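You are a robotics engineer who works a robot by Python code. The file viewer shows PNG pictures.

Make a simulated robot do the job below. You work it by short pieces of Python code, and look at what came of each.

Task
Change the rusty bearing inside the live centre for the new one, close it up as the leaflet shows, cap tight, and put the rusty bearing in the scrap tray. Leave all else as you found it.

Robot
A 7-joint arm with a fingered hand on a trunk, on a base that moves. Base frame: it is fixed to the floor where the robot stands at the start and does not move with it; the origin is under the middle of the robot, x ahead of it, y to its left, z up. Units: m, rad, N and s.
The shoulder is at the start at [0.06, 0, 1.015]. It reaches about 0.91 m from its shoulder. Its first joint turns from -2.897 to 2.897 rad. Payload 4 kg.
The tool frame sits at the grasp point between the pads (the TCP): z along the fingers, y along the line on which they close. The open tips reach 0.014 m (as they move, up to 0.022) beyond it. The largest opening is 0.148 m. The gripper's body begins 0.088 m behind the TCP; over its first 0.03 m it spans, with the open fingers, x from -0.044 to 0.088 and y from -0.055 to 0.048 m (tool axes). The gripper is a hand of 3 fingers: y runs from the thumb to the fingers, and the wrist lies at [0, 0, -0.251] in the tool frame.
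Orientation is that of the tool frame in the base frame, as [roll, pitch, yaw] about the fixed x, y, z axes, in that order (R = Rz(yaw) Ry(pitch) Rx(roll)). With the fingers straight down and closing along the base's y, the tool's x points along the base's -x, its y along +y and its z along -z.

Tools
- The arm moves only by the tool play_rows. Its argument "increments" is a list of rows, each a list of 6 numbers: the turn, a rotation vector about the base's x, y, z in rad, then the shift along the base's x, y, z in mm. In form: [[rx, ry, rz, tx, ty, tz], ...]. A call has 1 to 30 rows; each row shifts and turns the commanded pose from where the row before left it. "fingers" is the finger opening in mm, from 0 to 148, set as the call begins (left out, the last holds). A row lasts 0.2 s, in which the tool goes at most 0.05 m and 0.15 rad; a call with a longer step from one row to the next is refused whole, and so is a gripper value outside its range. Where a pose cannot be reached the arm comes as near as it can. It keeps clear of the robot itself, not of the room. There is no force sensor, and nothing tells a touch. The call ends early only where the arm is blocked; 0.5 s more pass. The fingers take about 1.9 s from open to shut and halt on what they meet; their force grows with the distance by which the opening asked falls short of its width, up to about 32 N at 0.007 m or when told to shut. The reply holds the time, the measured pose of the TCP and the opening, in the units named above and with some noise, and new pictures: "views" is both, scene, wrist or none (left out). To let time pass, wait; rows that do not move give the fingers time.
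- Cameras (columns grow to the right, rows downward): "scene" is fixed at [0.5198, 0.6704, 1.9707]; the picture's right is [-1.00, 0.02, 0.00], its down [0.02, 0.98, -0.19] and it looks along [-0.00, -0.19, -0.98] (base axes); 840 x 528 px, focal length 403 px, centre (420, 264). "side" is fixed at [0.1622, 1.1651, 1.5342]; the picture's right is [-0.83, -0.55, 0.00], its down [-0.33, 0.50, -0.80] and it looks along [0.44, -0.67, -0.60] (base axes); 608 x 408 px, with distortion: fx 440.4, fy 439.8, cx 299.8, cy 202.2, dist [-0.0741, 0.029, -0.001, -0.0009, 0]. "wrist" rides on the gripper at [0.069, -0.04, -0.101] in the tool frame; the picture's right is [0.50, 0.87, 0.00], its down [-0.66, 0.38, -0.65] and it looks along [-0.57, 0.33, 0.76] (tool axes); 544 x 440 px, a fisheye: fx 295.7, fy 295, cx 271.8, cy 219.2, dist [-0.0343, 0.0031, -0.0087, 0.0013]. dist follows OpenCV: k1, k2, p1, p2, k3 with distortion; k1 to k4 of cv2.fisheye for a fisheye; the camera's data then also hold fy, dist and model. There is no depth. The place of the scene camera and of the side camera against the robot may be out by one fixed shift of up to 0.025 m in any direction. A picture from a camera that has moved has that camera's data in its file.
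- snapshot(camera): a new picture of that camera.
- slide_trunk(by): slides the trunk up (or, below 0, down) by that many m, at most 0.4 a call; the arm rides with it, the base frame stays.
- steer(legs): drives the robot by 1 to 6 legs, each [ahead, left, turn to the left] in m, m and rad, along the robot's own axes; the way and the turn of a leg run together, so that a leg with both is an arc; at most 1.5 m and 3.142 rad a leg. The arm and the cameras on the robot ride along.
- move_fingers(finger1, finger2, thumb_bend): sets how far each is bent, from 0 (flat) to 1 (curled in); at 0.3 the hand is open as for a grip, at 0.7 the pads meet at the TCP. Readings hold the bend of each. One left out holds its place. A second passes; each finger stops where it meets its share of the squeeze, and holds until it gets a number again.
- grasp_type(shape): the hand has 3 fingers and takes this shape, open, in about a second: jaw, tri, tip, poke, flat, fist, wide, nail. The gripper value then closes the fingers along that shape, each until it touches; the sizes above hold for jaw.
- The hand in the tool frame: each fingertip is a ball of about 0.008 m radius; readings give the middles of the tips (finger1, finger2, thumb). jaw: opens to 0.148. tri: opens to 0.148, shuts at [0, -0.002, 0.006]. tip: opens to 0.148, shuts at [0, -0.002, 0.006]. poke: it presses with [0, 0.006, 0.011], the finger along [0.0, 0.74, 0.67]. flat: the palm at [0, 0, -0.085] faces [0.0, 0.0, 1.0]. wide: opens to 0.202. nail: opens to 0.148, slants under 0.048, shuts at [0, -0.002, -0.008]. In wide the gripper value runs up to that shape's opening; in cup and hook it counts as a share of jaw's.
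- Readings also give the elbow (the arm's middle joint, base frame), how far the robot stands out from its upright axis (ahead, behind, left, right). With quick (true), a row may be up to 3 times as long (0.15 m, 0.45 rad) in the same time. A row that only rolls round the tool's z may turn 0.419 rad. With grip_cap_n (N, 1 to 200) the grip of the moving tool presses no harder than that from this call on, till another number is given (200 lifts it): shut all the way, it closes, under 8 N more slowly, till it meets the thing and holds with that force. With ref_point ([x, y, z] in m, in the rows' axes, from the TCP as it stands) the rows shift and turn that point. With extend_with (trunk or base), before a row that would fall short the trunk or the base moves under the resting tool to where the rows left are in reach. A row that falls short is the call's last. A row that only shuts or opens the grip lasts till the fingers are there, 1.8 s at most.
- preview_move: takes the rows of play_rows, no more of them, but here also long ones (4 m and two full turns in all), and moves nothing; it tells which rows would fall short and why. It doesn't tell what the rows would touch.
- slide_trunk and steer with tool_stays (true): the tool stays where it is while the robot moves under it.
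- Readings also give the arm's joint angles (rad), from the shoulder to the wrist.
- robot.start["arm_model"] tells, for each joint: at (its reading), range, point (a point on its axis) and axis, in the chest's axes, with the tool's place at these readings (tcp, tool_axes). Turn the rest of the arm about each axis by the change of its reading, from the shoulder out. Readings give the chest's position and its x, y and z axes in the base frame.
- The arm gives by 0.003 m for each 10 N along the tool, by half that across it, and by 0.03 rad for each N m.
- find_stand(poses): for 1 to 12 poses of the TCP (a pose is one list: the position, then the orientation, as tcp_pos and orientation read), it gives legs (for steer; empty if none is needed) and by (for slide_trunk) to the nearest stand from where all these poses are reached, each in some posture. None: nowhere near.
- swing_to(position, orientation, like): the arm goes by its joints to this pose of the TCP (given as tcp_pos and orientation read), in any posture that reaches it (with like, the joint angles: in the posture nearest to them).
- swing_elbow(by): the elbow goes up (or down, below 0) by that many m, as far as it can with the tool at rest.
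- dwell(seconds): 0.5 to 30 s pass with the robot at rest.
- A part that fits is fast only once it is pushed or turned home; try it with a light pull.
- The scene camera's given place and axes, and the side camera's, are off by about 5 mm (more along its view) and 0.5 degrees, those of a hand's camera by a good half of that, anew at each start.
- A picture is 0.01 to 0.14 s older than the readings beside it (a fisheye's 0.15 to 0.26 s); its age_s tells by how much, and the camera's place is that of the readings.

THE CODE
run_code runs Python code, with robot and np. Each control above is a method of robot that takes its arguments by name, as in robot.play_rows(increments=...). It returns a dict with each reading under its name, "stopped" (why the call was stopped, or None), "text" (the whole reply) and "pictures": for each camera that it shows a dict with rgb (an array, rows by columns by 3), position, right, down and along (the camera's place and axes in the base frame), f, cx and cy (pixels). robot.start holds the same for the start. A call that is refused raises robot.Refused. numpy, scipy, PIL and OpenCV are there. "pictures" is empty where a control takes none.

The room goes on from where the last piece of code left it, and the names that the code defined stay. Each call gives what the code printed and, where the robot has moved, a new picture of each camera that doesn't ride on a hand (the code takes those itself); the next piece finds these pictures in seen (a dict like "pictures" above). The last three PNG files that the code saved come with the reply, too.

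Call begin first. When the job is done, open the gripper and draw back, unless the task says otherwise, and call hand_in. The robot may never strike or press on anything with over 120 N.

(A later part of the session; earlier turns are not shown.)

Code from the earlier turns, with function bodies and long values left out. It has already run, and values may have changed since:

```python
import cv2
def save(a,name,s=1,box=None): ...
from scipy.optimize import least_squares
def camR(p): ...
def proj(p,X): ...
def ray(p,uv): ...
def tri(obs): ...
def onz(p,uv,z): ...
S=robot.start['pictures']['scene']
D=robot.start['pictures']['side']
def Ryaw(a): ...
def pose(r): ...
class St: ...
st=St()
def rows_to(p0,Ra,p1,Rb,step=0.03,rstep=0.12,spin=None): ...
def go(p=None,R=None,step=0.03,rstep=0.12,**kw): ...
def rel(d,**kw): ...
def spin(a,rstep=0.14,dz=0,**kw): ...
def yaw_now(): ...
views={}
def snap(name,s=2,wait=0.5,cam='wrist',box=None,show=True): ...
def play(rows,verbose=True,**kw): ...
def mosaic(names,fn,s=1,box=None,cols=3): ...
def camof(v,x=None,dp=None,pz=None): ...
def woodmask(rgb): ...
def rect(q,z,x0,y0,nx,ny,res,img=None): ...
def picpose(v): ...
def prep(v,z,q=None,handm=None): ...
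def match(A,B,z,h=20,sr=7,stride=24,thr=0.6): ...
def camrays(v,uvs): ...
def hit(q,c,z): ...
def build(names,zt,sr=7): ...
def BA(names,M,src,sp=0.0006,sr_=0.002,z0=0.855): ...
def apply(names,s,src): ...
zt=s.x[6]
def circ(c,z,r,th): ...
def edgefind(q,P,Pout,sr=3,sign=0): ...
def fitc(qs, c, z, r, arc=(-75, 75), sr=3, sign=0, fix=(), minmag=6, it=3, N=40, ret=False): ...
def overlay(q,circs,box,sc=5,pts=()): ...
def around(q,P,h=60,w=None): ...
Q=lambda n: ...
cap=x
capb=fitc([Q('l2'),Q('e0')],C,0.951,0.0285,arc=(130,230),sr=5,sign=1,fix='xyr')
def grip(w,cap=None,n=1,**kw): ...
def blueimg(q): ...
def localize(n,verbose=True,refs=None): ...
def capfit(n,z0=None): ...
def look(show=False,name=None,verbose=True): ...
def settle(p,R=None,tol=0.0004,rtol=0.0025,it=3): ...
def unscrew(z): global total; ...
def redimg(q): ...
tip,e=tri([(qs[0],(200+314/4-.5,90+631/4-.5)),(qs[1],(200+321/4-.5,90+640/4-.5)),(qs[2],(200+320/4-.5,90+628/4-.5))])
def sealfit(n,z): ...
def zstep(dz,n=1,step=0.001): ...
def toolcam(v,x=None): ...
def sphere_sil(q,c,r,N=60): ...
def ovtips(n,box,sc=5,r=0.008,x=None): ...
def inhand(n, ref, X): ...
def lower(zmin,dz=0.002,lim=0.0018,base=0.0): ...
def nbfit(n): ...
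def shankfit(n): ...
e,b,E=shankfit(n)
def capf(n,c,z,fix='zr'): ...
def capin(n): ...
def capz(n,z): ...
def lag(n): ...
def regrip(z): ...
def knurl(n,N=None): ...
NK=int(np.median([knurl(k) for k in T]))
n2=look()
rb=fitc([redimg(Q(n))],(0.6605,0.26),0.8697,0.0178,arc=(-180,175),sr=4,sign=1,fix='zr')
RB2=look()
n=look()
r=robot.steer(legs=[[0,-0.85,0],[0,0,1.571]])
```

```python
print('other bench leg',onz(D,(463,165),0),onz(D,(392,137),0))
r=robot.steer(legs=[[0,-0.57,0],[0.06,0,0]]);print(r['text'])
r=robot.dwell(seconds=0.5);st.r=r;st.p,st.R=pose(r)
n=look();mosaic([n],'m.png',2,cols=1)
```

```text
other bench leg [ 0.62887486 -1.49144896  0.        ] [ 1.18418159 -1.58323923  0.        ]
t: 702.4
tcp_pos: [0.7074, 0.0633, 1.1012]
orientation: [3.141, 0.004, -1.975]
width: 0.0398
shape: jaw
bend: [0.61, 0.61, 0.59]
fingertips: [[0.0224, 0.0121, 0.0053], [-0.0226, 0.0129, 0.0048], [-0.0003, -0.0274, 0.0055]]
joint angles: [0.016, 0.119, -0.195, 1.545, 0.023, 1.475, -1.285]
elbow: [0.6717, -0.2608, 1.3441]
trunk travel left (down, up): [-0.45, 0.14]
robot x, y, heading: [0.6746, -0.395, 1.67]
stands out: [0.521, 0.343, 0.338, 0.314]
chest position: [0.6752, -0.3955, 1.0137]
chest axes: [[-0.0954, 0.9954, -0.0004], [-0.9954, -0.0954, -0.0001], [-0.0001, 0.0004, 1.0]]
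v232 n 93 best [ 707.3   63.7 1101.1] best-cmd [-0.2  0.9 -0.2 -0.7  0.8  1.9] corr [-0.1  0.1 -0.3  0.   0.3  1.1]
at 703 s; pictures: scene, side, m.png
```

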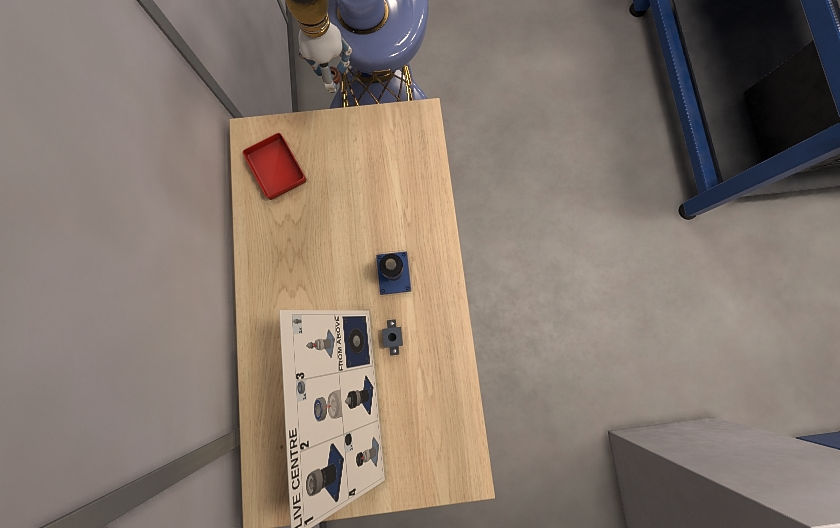

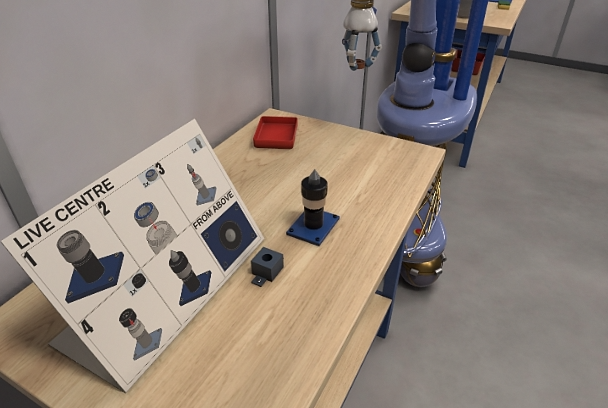

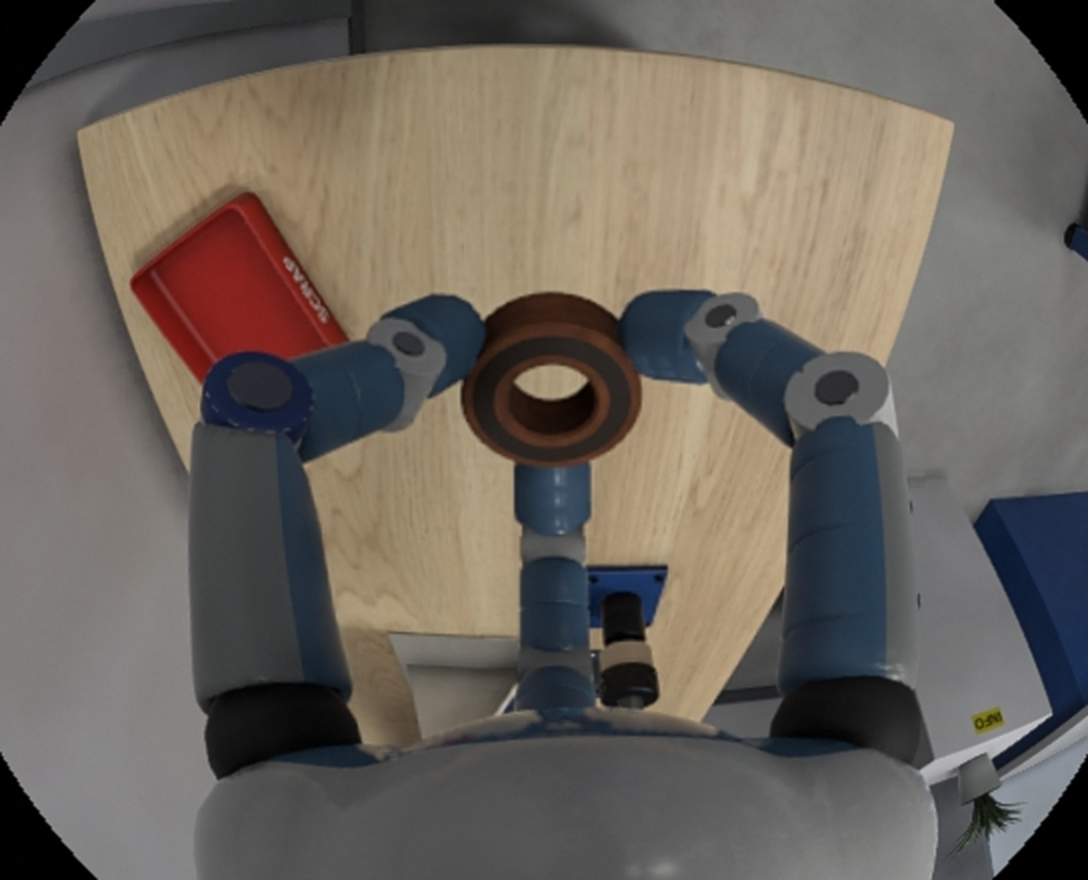

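```python
go([0.905,0.165,1.05],Ryaw(1.57),step=0.02)
n1=look()
go([0.919,0.169,0.96],step=0.015)
n2=look();mosaic([n1,n2],'m.png',1.8,cols=2);print(st.r['joint angles'],st.r['elbow'])
```

```text
t 706.4 cmd [0.905 0.165 1.05 ] err mm [ 0.6  0.6 -1.7] rot [-0.     0.005  0.003] w 0.0397 q7 -2.077 bend [0.61, 0.61, 0.59]
v233 n 34 best [ 905.4  165.6 1049.2] best-cmd [ 0.4  0.6 -0.8  1.7  3.9  1.7] corr [-0.3  0.2 -0.   1.2  0.   1.3]
t 708.9 cmd [0.919 0.169 0.96 ] err mm [ 0.2  2.1 -2. ] rot [0.    0.003 0.001] w 0.0397 q7 -2.103 bend [0.61, 0.61, 0.59]
v234 few matches 0
[0.45, 0.698, -0.192, 1.119, 0.131, 1.335, -2.103] [0.7631, -0.1085, 1.2494]
at 709 s; pictures: scene, side, m.png
```

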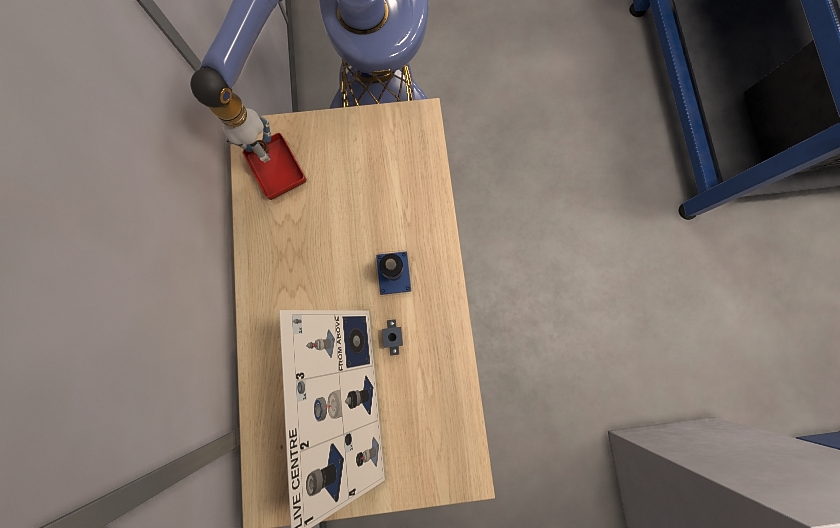

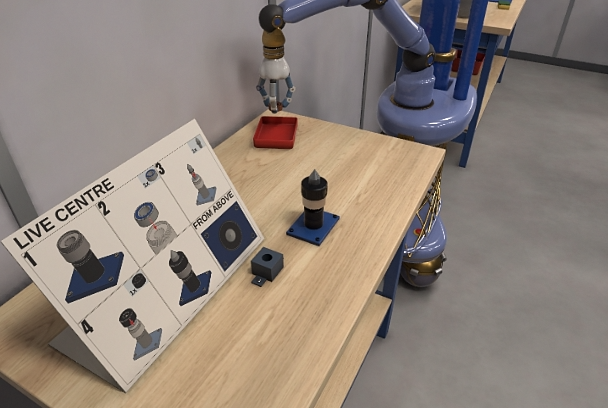

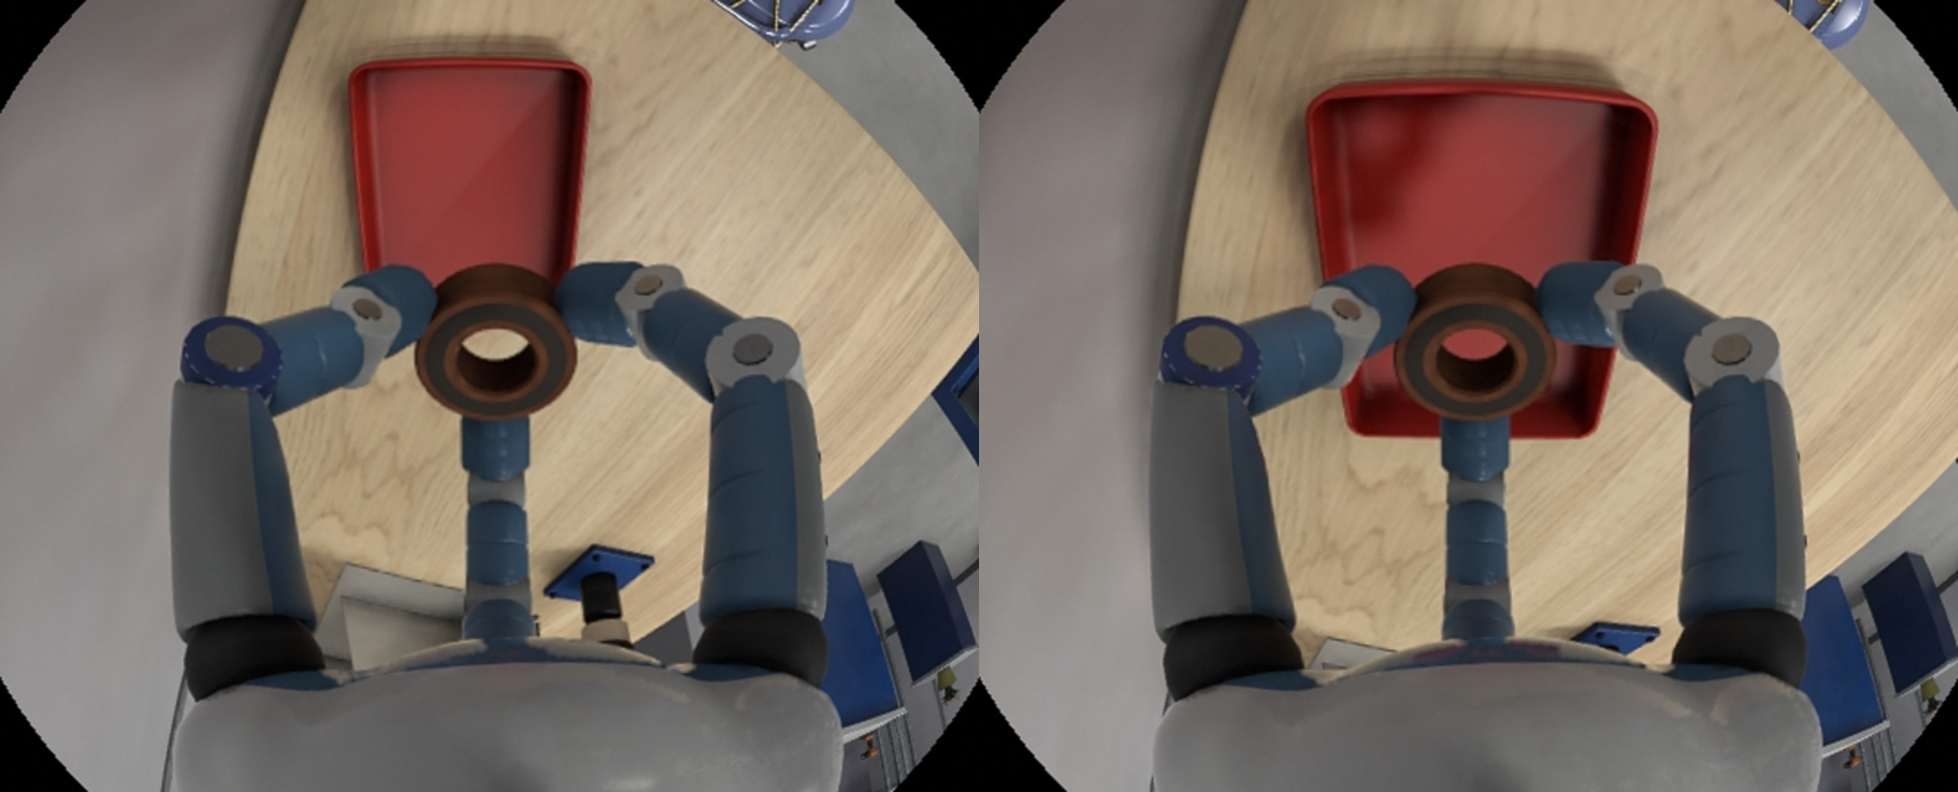

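```python
q1,q2=Q(n1),Q(n2)
A_,e=tri([(q1,(355/1.8,68/1.8)),(q2,((1313-979)/1.8,97/1.8)),(Q('v232'),(122,98))]);print(A_,e)
B_,e=tri([(q1,(586/1.8,68/1.8)),(q2,((1650-979)/1.8,103/1.8)),(Q('v232'),(122,98))]);print(B_,e)
zr=B_[2]
cor=np.array([onz(q2,((u-979)/1.8,v/1.8),zr) for u,v in [(1307,92),(1659,98),(1598,438),(1350,436)]]);print(np.round(cor,4),cor.mean(0),np.linalg.norm(cor-np.roll(cor,1,0),axis=1))
tc=cor.mean(0)
assert np.linalg.norm(tc[:2]-[0.919,0.169])<0.02
b=views[n2]['best'][0]
rel([tc[0]-b[0],tc[1]-b[1],0.90-b[2]],step=0.008)
n=look();mosaic([n],'m.png',2,cols=1);print(st.r['tcp_pos'])
```

```text
[1.04896467 0.20678472 0.57193519] [array([-2.1,  0.4]), array([ 5.2, -9. ]), array([0.8, 6. ])]
[0.89248119 0.09029036 0.87277714] [array([ 1.2, -0.2]), array([-1.7,  1.2]), array([-0.3, -0.4])]
[[0.9992 0.1464 0.8728]
 [0.8905 0.0851 0.8728]
 [0.8059 0.2341 0.8728]
 [0.9187 0.2959 0.8728]] [0.90354913 0.19039483 0.87277714] [0.16987817 0.12480712 0.1713134  0.12863321]
Traceback (most recent call last):
  File "code69", line 8, in <module>
    assert np.linalg.norm(tc[:2]-[0.919,0.169])<0.02
           ^^^^^^^^^^^^^^^^^^^^^^^^^^^^^^^^^^^^^^^^^
AssertionError
at 709 s; pictures: none, as the robot has not moved
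```

```python
def redmask(rgb):
    a=rgb.astype(float);return (a[...,0]>2.3*a[...,1])&(a[...,0]>45)&(a[...,2]>0.62*a[...,1])
def boxpts(x,rc=0.008):
    cx,cy,ya,L,W,H,tp=x;pts=[]
    for z,ins in ((zt,tp),(zt+H,0)):
        for k,(sx,sy) in enumerate([(1,1),(-1,1),(-1,-1),(1,-1)]):
            for t in np.linspace(0,np.pi/2,5):
                pts.append([sx*(L/2-rc-ins)+rc*np.cos(t+k*np.pi/2),sy*(W/2-rc-ins)+rc*np.sin(t+k*np.pi/2),z])
    P=np.array(pts);c,s=np.cos(ya),np.sin(ya)
    return np.stack([cx+c*P[:,0]-s*P[:,1],cy+s*P[:,0]+c*P[:,1],P[:,2]],1)
data=[]
for k in ['c2','c0','v231','v232',n1,n2,'e3']:
    q=Q(k);m=redmask(q['rgb']).astype(np.uint8);wood=woodmask(q['rgb'])&~(m>0)&(q['rgb'][...,1]>90)
    cs_,_=cv2.findContours(m,cv2.RETR_EXTERNAL,cv2.CHAIN_APPROX_NONE)
    near=cv2.dilate(wood.astype(np.uint8),np.ones((7,7),np.uint8))
    pts=np.array([p[0] for c in cs_ if cv2.contourArea(c)>250 for p in c if near[p[0][1],p[0][0]]],float)
    data.append((q,np.array([ray(q,u) for u in pts[::2]])))
def fb(x):
    P=boxpts(x);r=[]
    for q,d in data:
        c=q['position'];ax=P.mean(0)-c;ax/=np.linalg.norm(ax);a=np.cross(ax,[0,0,1.]);a/=np.linalg.norm(a);b=np.cross(ax,a)
        pl=lambda v:np.stack([v@a/(v@ax),v@b/(v@ax)],1)*296
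        h=cv2.convexHull(pl(P-c).astype(np.float32))
        r+=[cv2.pointPolygonTest(h,(float(u[0]),float(u[1])),True)-0.7 for u in pl(d)]
    return np.array(r)
s=least_squares(fb,[0.912,0.175,2.09,0.165,0.12,0.03,0.001],loss='cauchy',f_scale=1.0,diff_step=None,x_scale=[1e-3,1e-3,1e-2,1e-3,1e-3,1e-3,1e-3],jac=lambda x:np.stack([(fb(x+np.eye(7)[i]*2e-4)-fb(x-np.eye(7)[i]*2e-4))/4e-4 for i in range(7)],1))
TR=s.x;print(np.round(TR,4),np.median(abs(s.fun)))
ims=[]
for k in ['c2','v232',n2]:
    im=views[k]['rgb'].copy()
    for u in proj(Q(k),boxpts(TR)): cv2.circle(im,(int(u[0]),int(u[1])),1,(0,255,0),-1)
    ims.append(im)
save(np.hstack(ims),'a.png',1.2)
```

```text
[0.9074 0.1865 2.0709 0.16   0.1191 0.0284 0.0061] 0.6319083515960056
at 709 s; pictures: a.png
```

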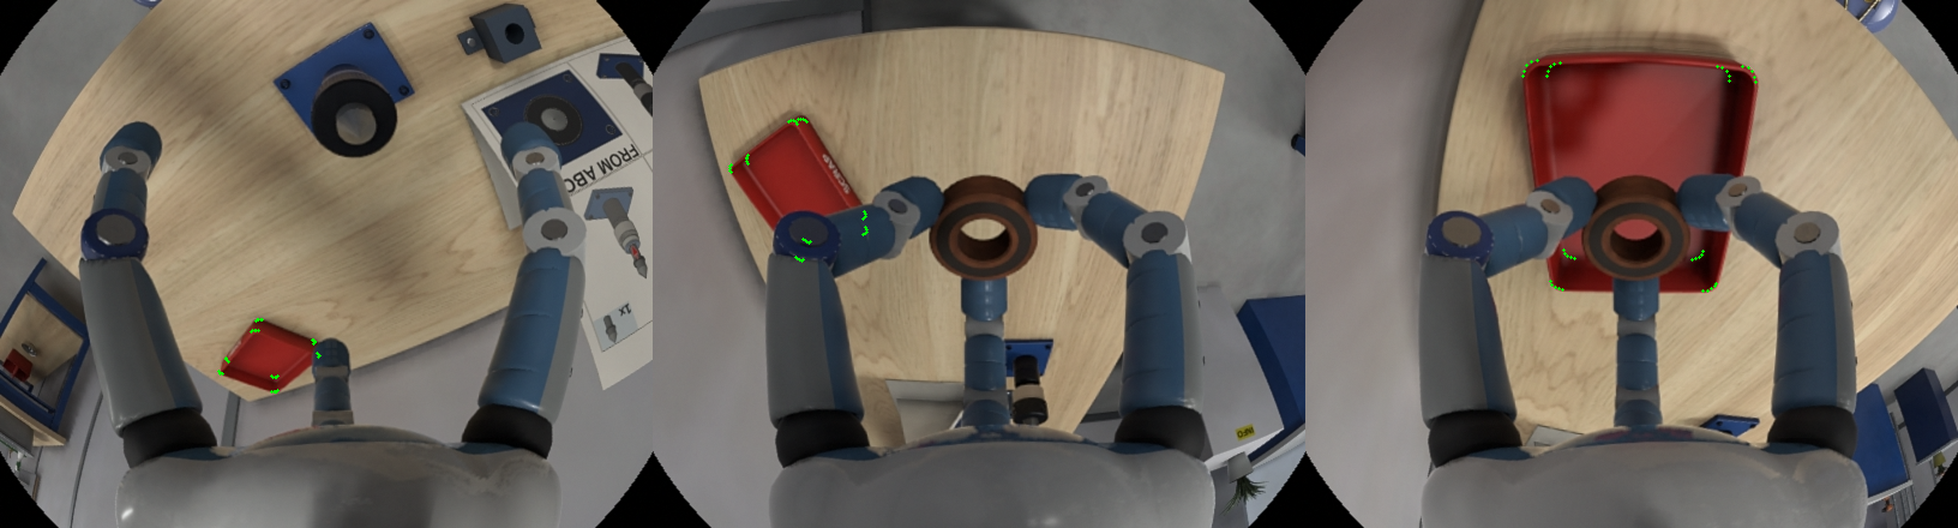

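```python
st.p=views[n2]['best'][0].copy()
go([TR[0],TR[1],0.945],step=0.008)
go([TR[0],TR[1],0.895],step=0.008)
n=look(verbose=False);b0=views[n]['best'][0];print(b0)
base=b0[2]-st.p[2]
rel([0,0,-0.009],step=0.003,verbose=False)
v=lower(0.8745,0.0015,0.0016,base=base)
mosaic([n,v],'m.png',1.7,cols=2)
```

```text
t 710.6 cmd [0.9074 0.1865 0.945 ] err mm [ 1.1  0.8 -0.9] rot [0.    0.003 0.001] w 0.0397 q7 -2.072 bend [0.61, 0.61, 0.59]
t 712.4 cmd [0.9074 0.1865 0.895 ] err mm [-0.3 -0.6 -1.2] rot [0.    0.003 0.001] w 0.0395 q7 -2.096 bend [0.61, 0.61, 0.59]
v235 few matches 0
[0.90723214 0.18625934 0.89424214]
v236 few matches 0
v236 cmd z 884.5 best [908.4 186.1 883.3] dz -1.2 w 0.0395
v237 few matches 0
v237 cmd z 883.0 best [907.9 186.2 882.2] dz -0.8 w 0.0395
v238 few matches 0
v238 cmd z 881.5 best [907.9 186.3 881.8] dz 0.3 w 0.0395
v239 few matches 0
v239 cmd z 880.0 best [908.5 186.7 879.2] dz -0.8 w 0.0395
v240 few matches 0
v240 cmd z 878.5 best [907.9 186.2 879.2] dz 0.7 w 0.0395
v241 few matches 0
v241 cmd z 877.0 best [908.  186.2 879.1] dz 2.1 w 0.0396
contact
at 721 s; pictures: scene, side, m.png
```

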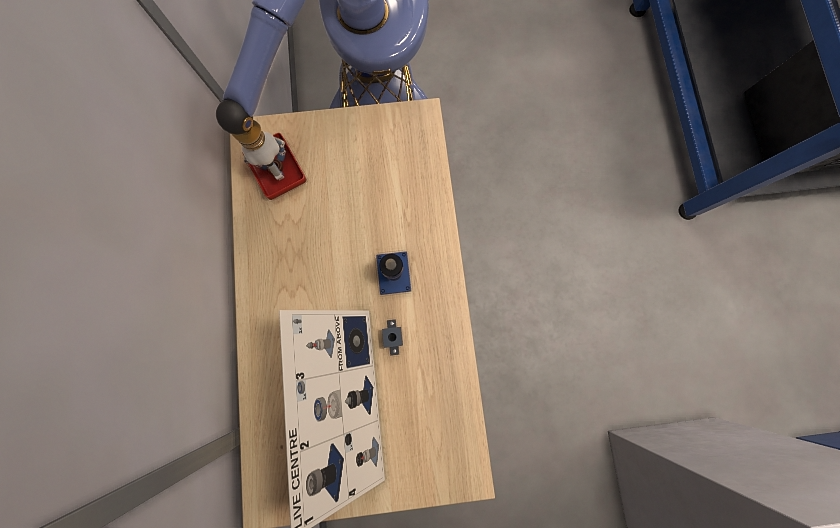

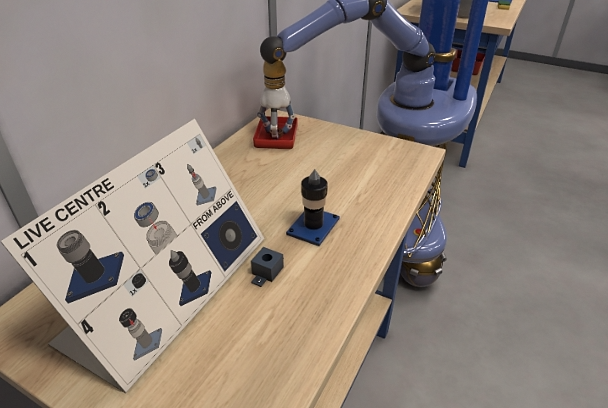

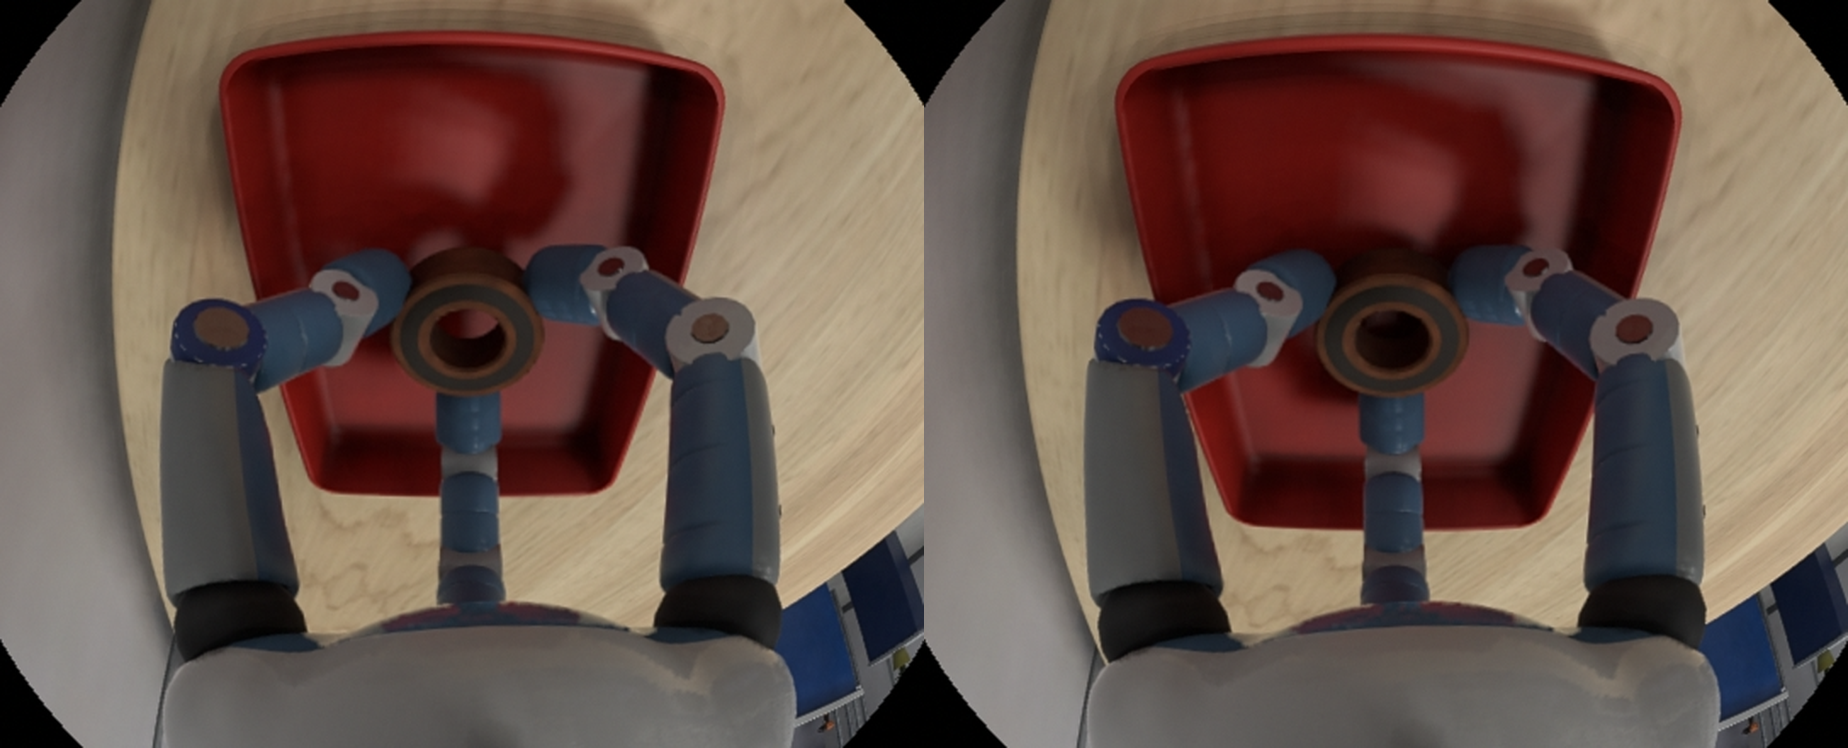

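```python
rel([0,0,0.0025],verbose=False)
grip(54)
rel([0,0,0.06],step=0.008)
rel([0,0,0.06],step=0.02)
snap('fin1',show=False)
go([0.70,0.02,1.15],Ryaw(1.17),step=0.025)
grip(148);snap('fin2',show=False)
mosaic(['fin1','fin2'],'m.png',1.7,cols=2)
s2=robot.snapshot(camera='scene')['pictures']['scene']['rgb'];d2=robot.snapshot(camera='side')['pictures']['side']['rgb']
save(np.hstack([S['rgb'][95:528,220:500],s2[95:528,220:500]]),'a.png',2.5)
save(np.hstack([D['rgb'][100:300,220:400],d2[100:300,220:400]]),'b.png',5)
```

```text
t 722.9 grip 54 -> 0.0542 [0.56, 0.56, 0.55] [[30.6, 16.9, 6.1], [-30.6, 17.8, 6.0], [-0.6, -33.9, 4.7]]
t 725.0 cmd [0.9074 0.1865 0.9395] err mm [-0.  -1.1  0.3] rot [0.001 0.004 0.001] w 0.0553 q7 -2.082 bend [0.55, 0.56, 0.55]
t 726.1 cmd [0.9074 0.1865 0.9995] err mm [-0.5  0.2 -0. ] rot [0.002 0.004 0.001] w 0.0553 q7 -2.066 bend [0.55, 0.56, 0.55]
t 730.4 cmd [0.7  0.02 1.15] err mm [-0.4  0.7  1.5] rot [0.002 0.002 0.003] w 0.0553 q7 -1.264 bend [0.55, 0.56, 0.55]
t 731.9 grip 148 -> 0.146 [0.3, 0.3, 0.31] [[70.9, 40.9, 5.0], [-71.3, 41.2, 6.1], [0.4, -81.5, 5.9]]
at 732 s; pictures: scene, side, m.png, a.png, b.png
```

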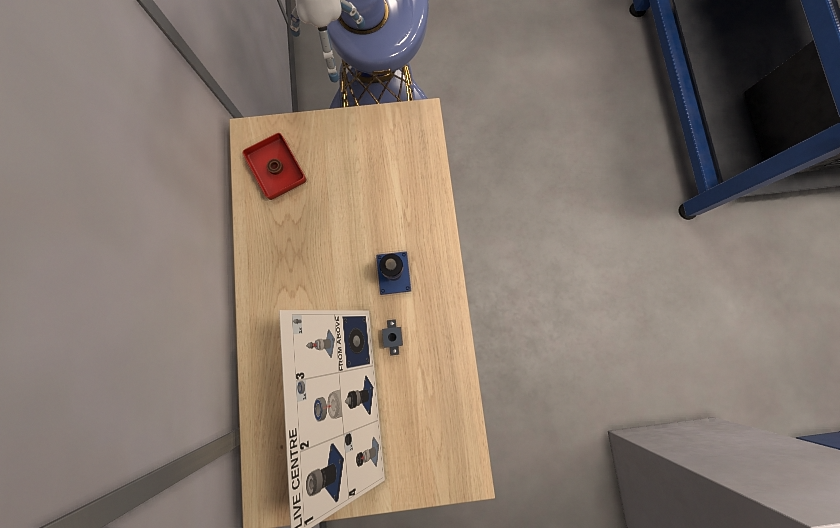

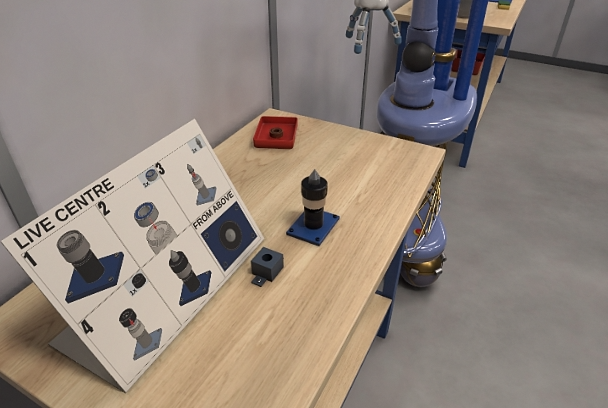

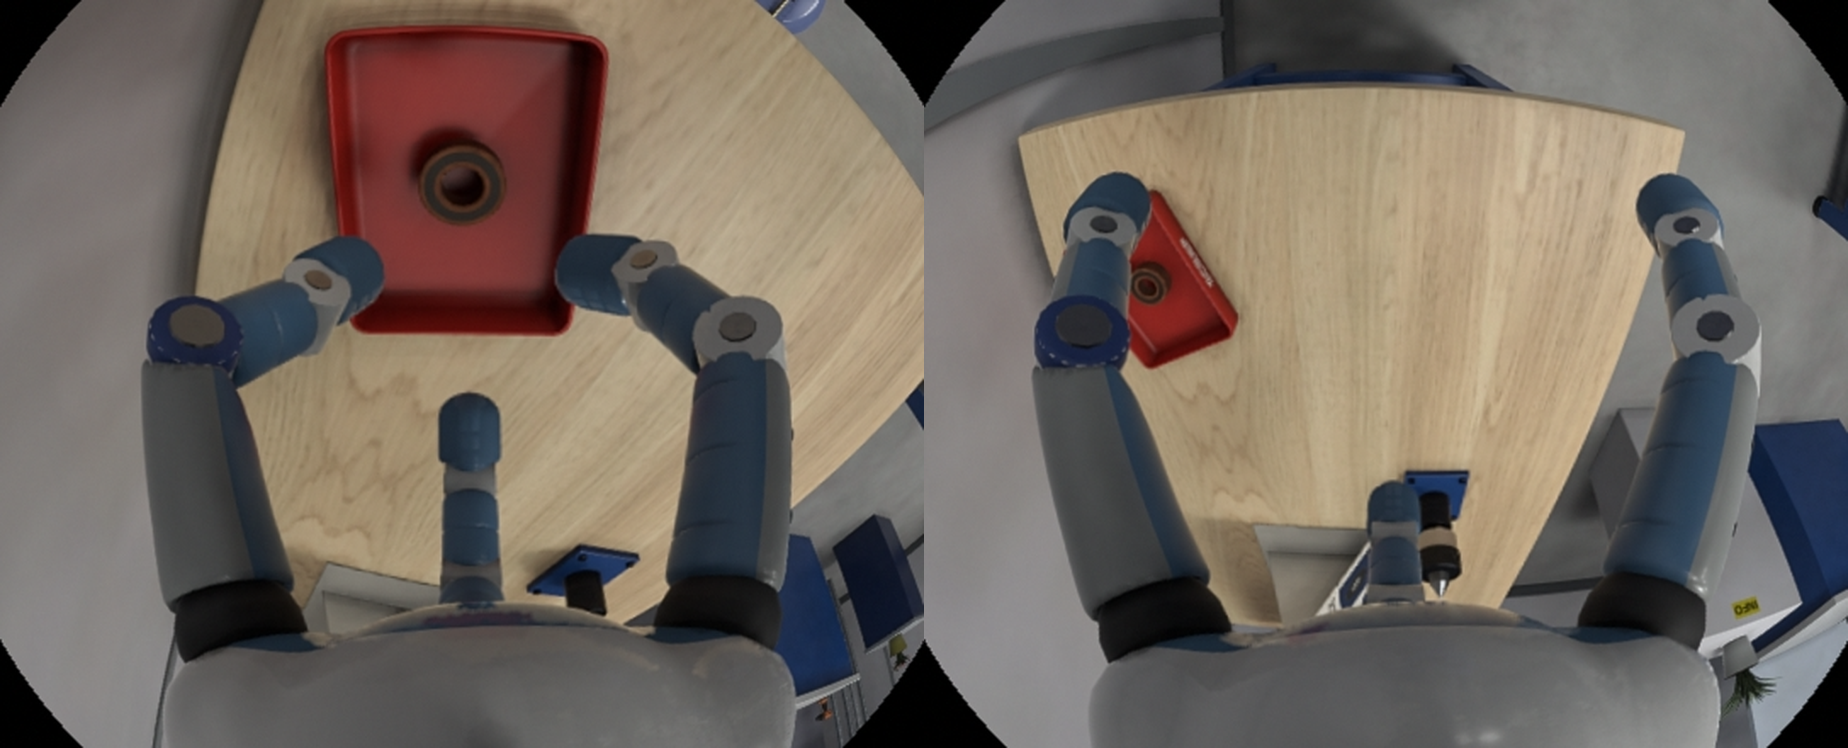

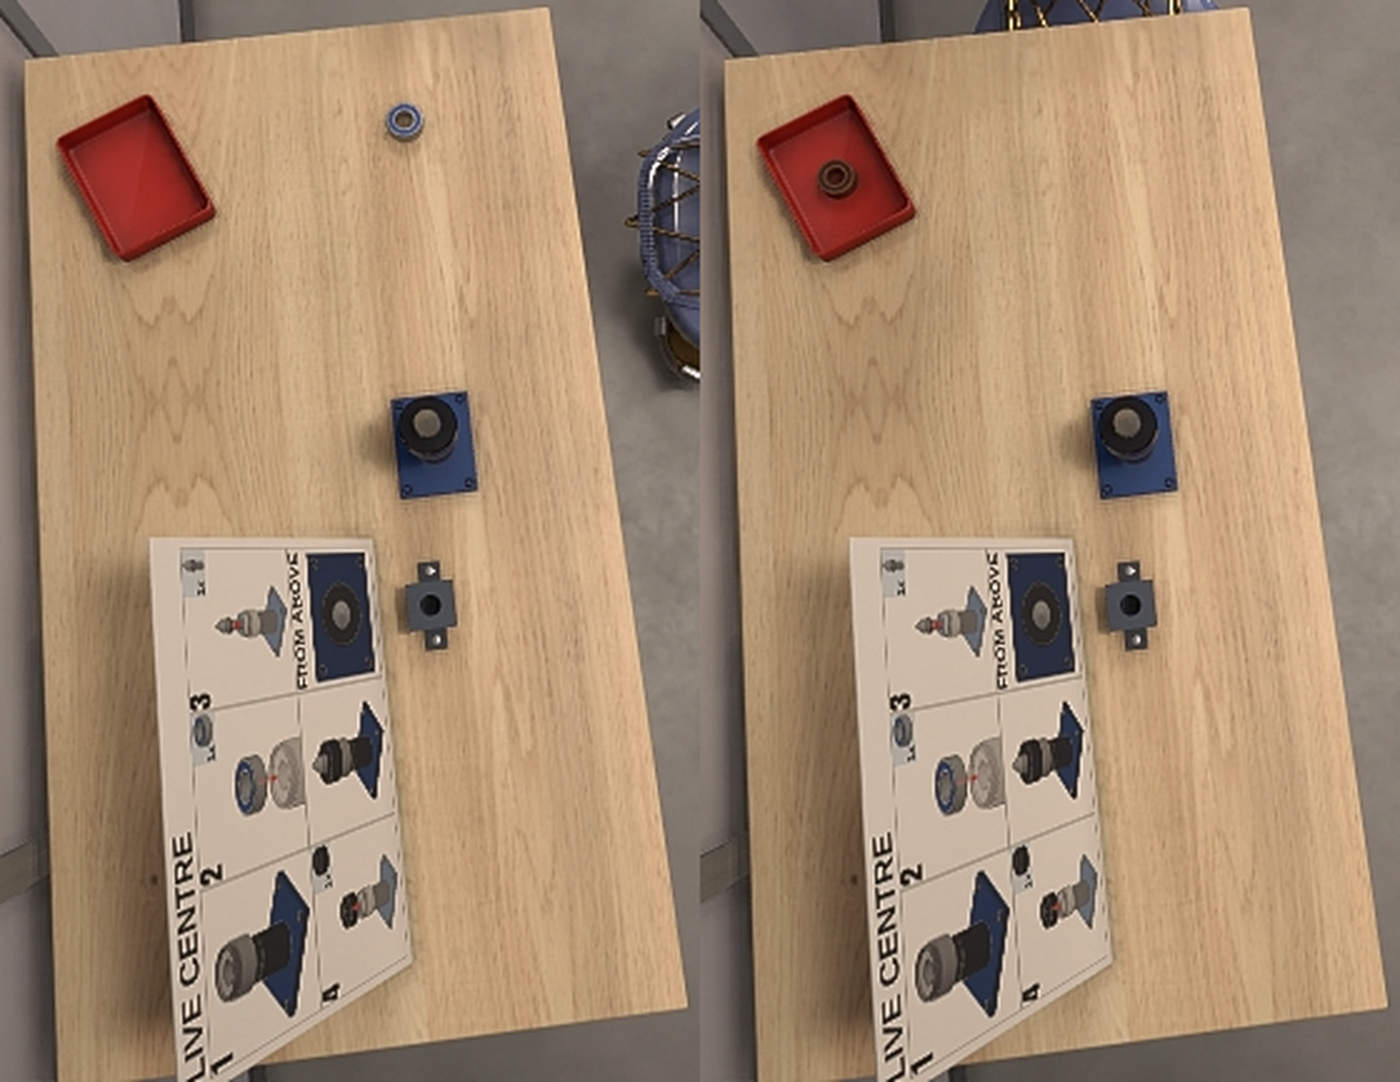

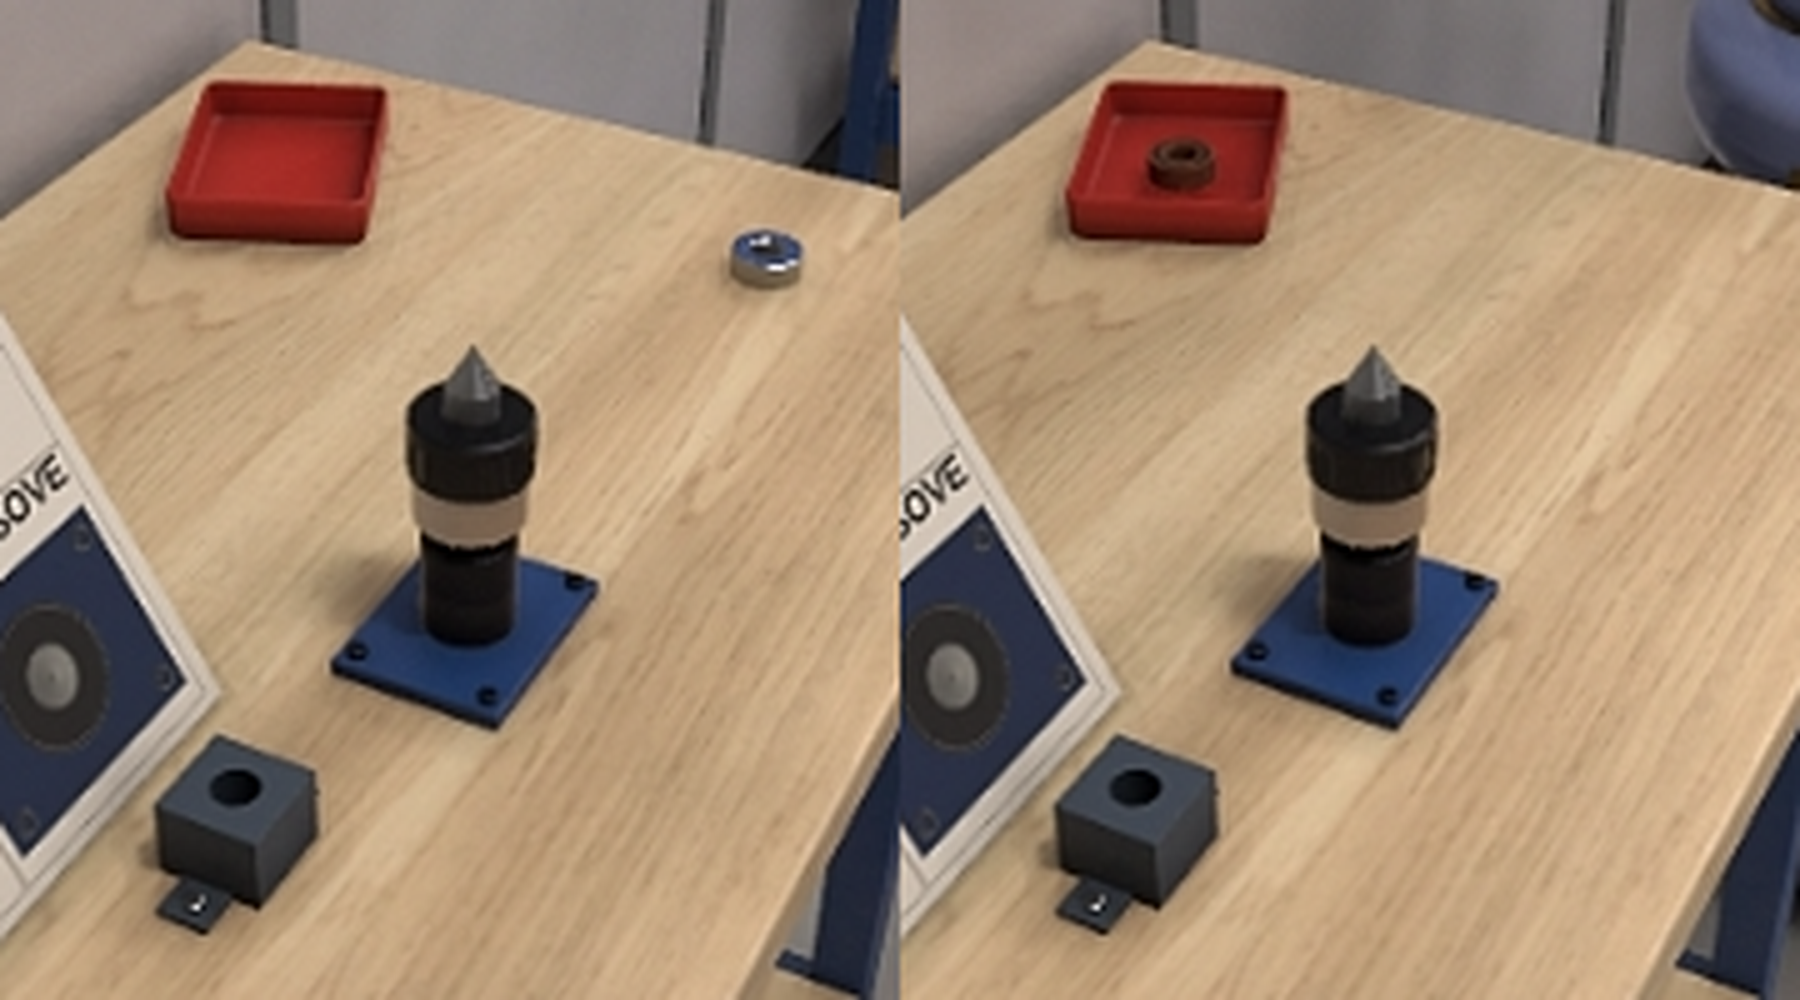

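Request:
hand_in()

```text
Handed in.
```

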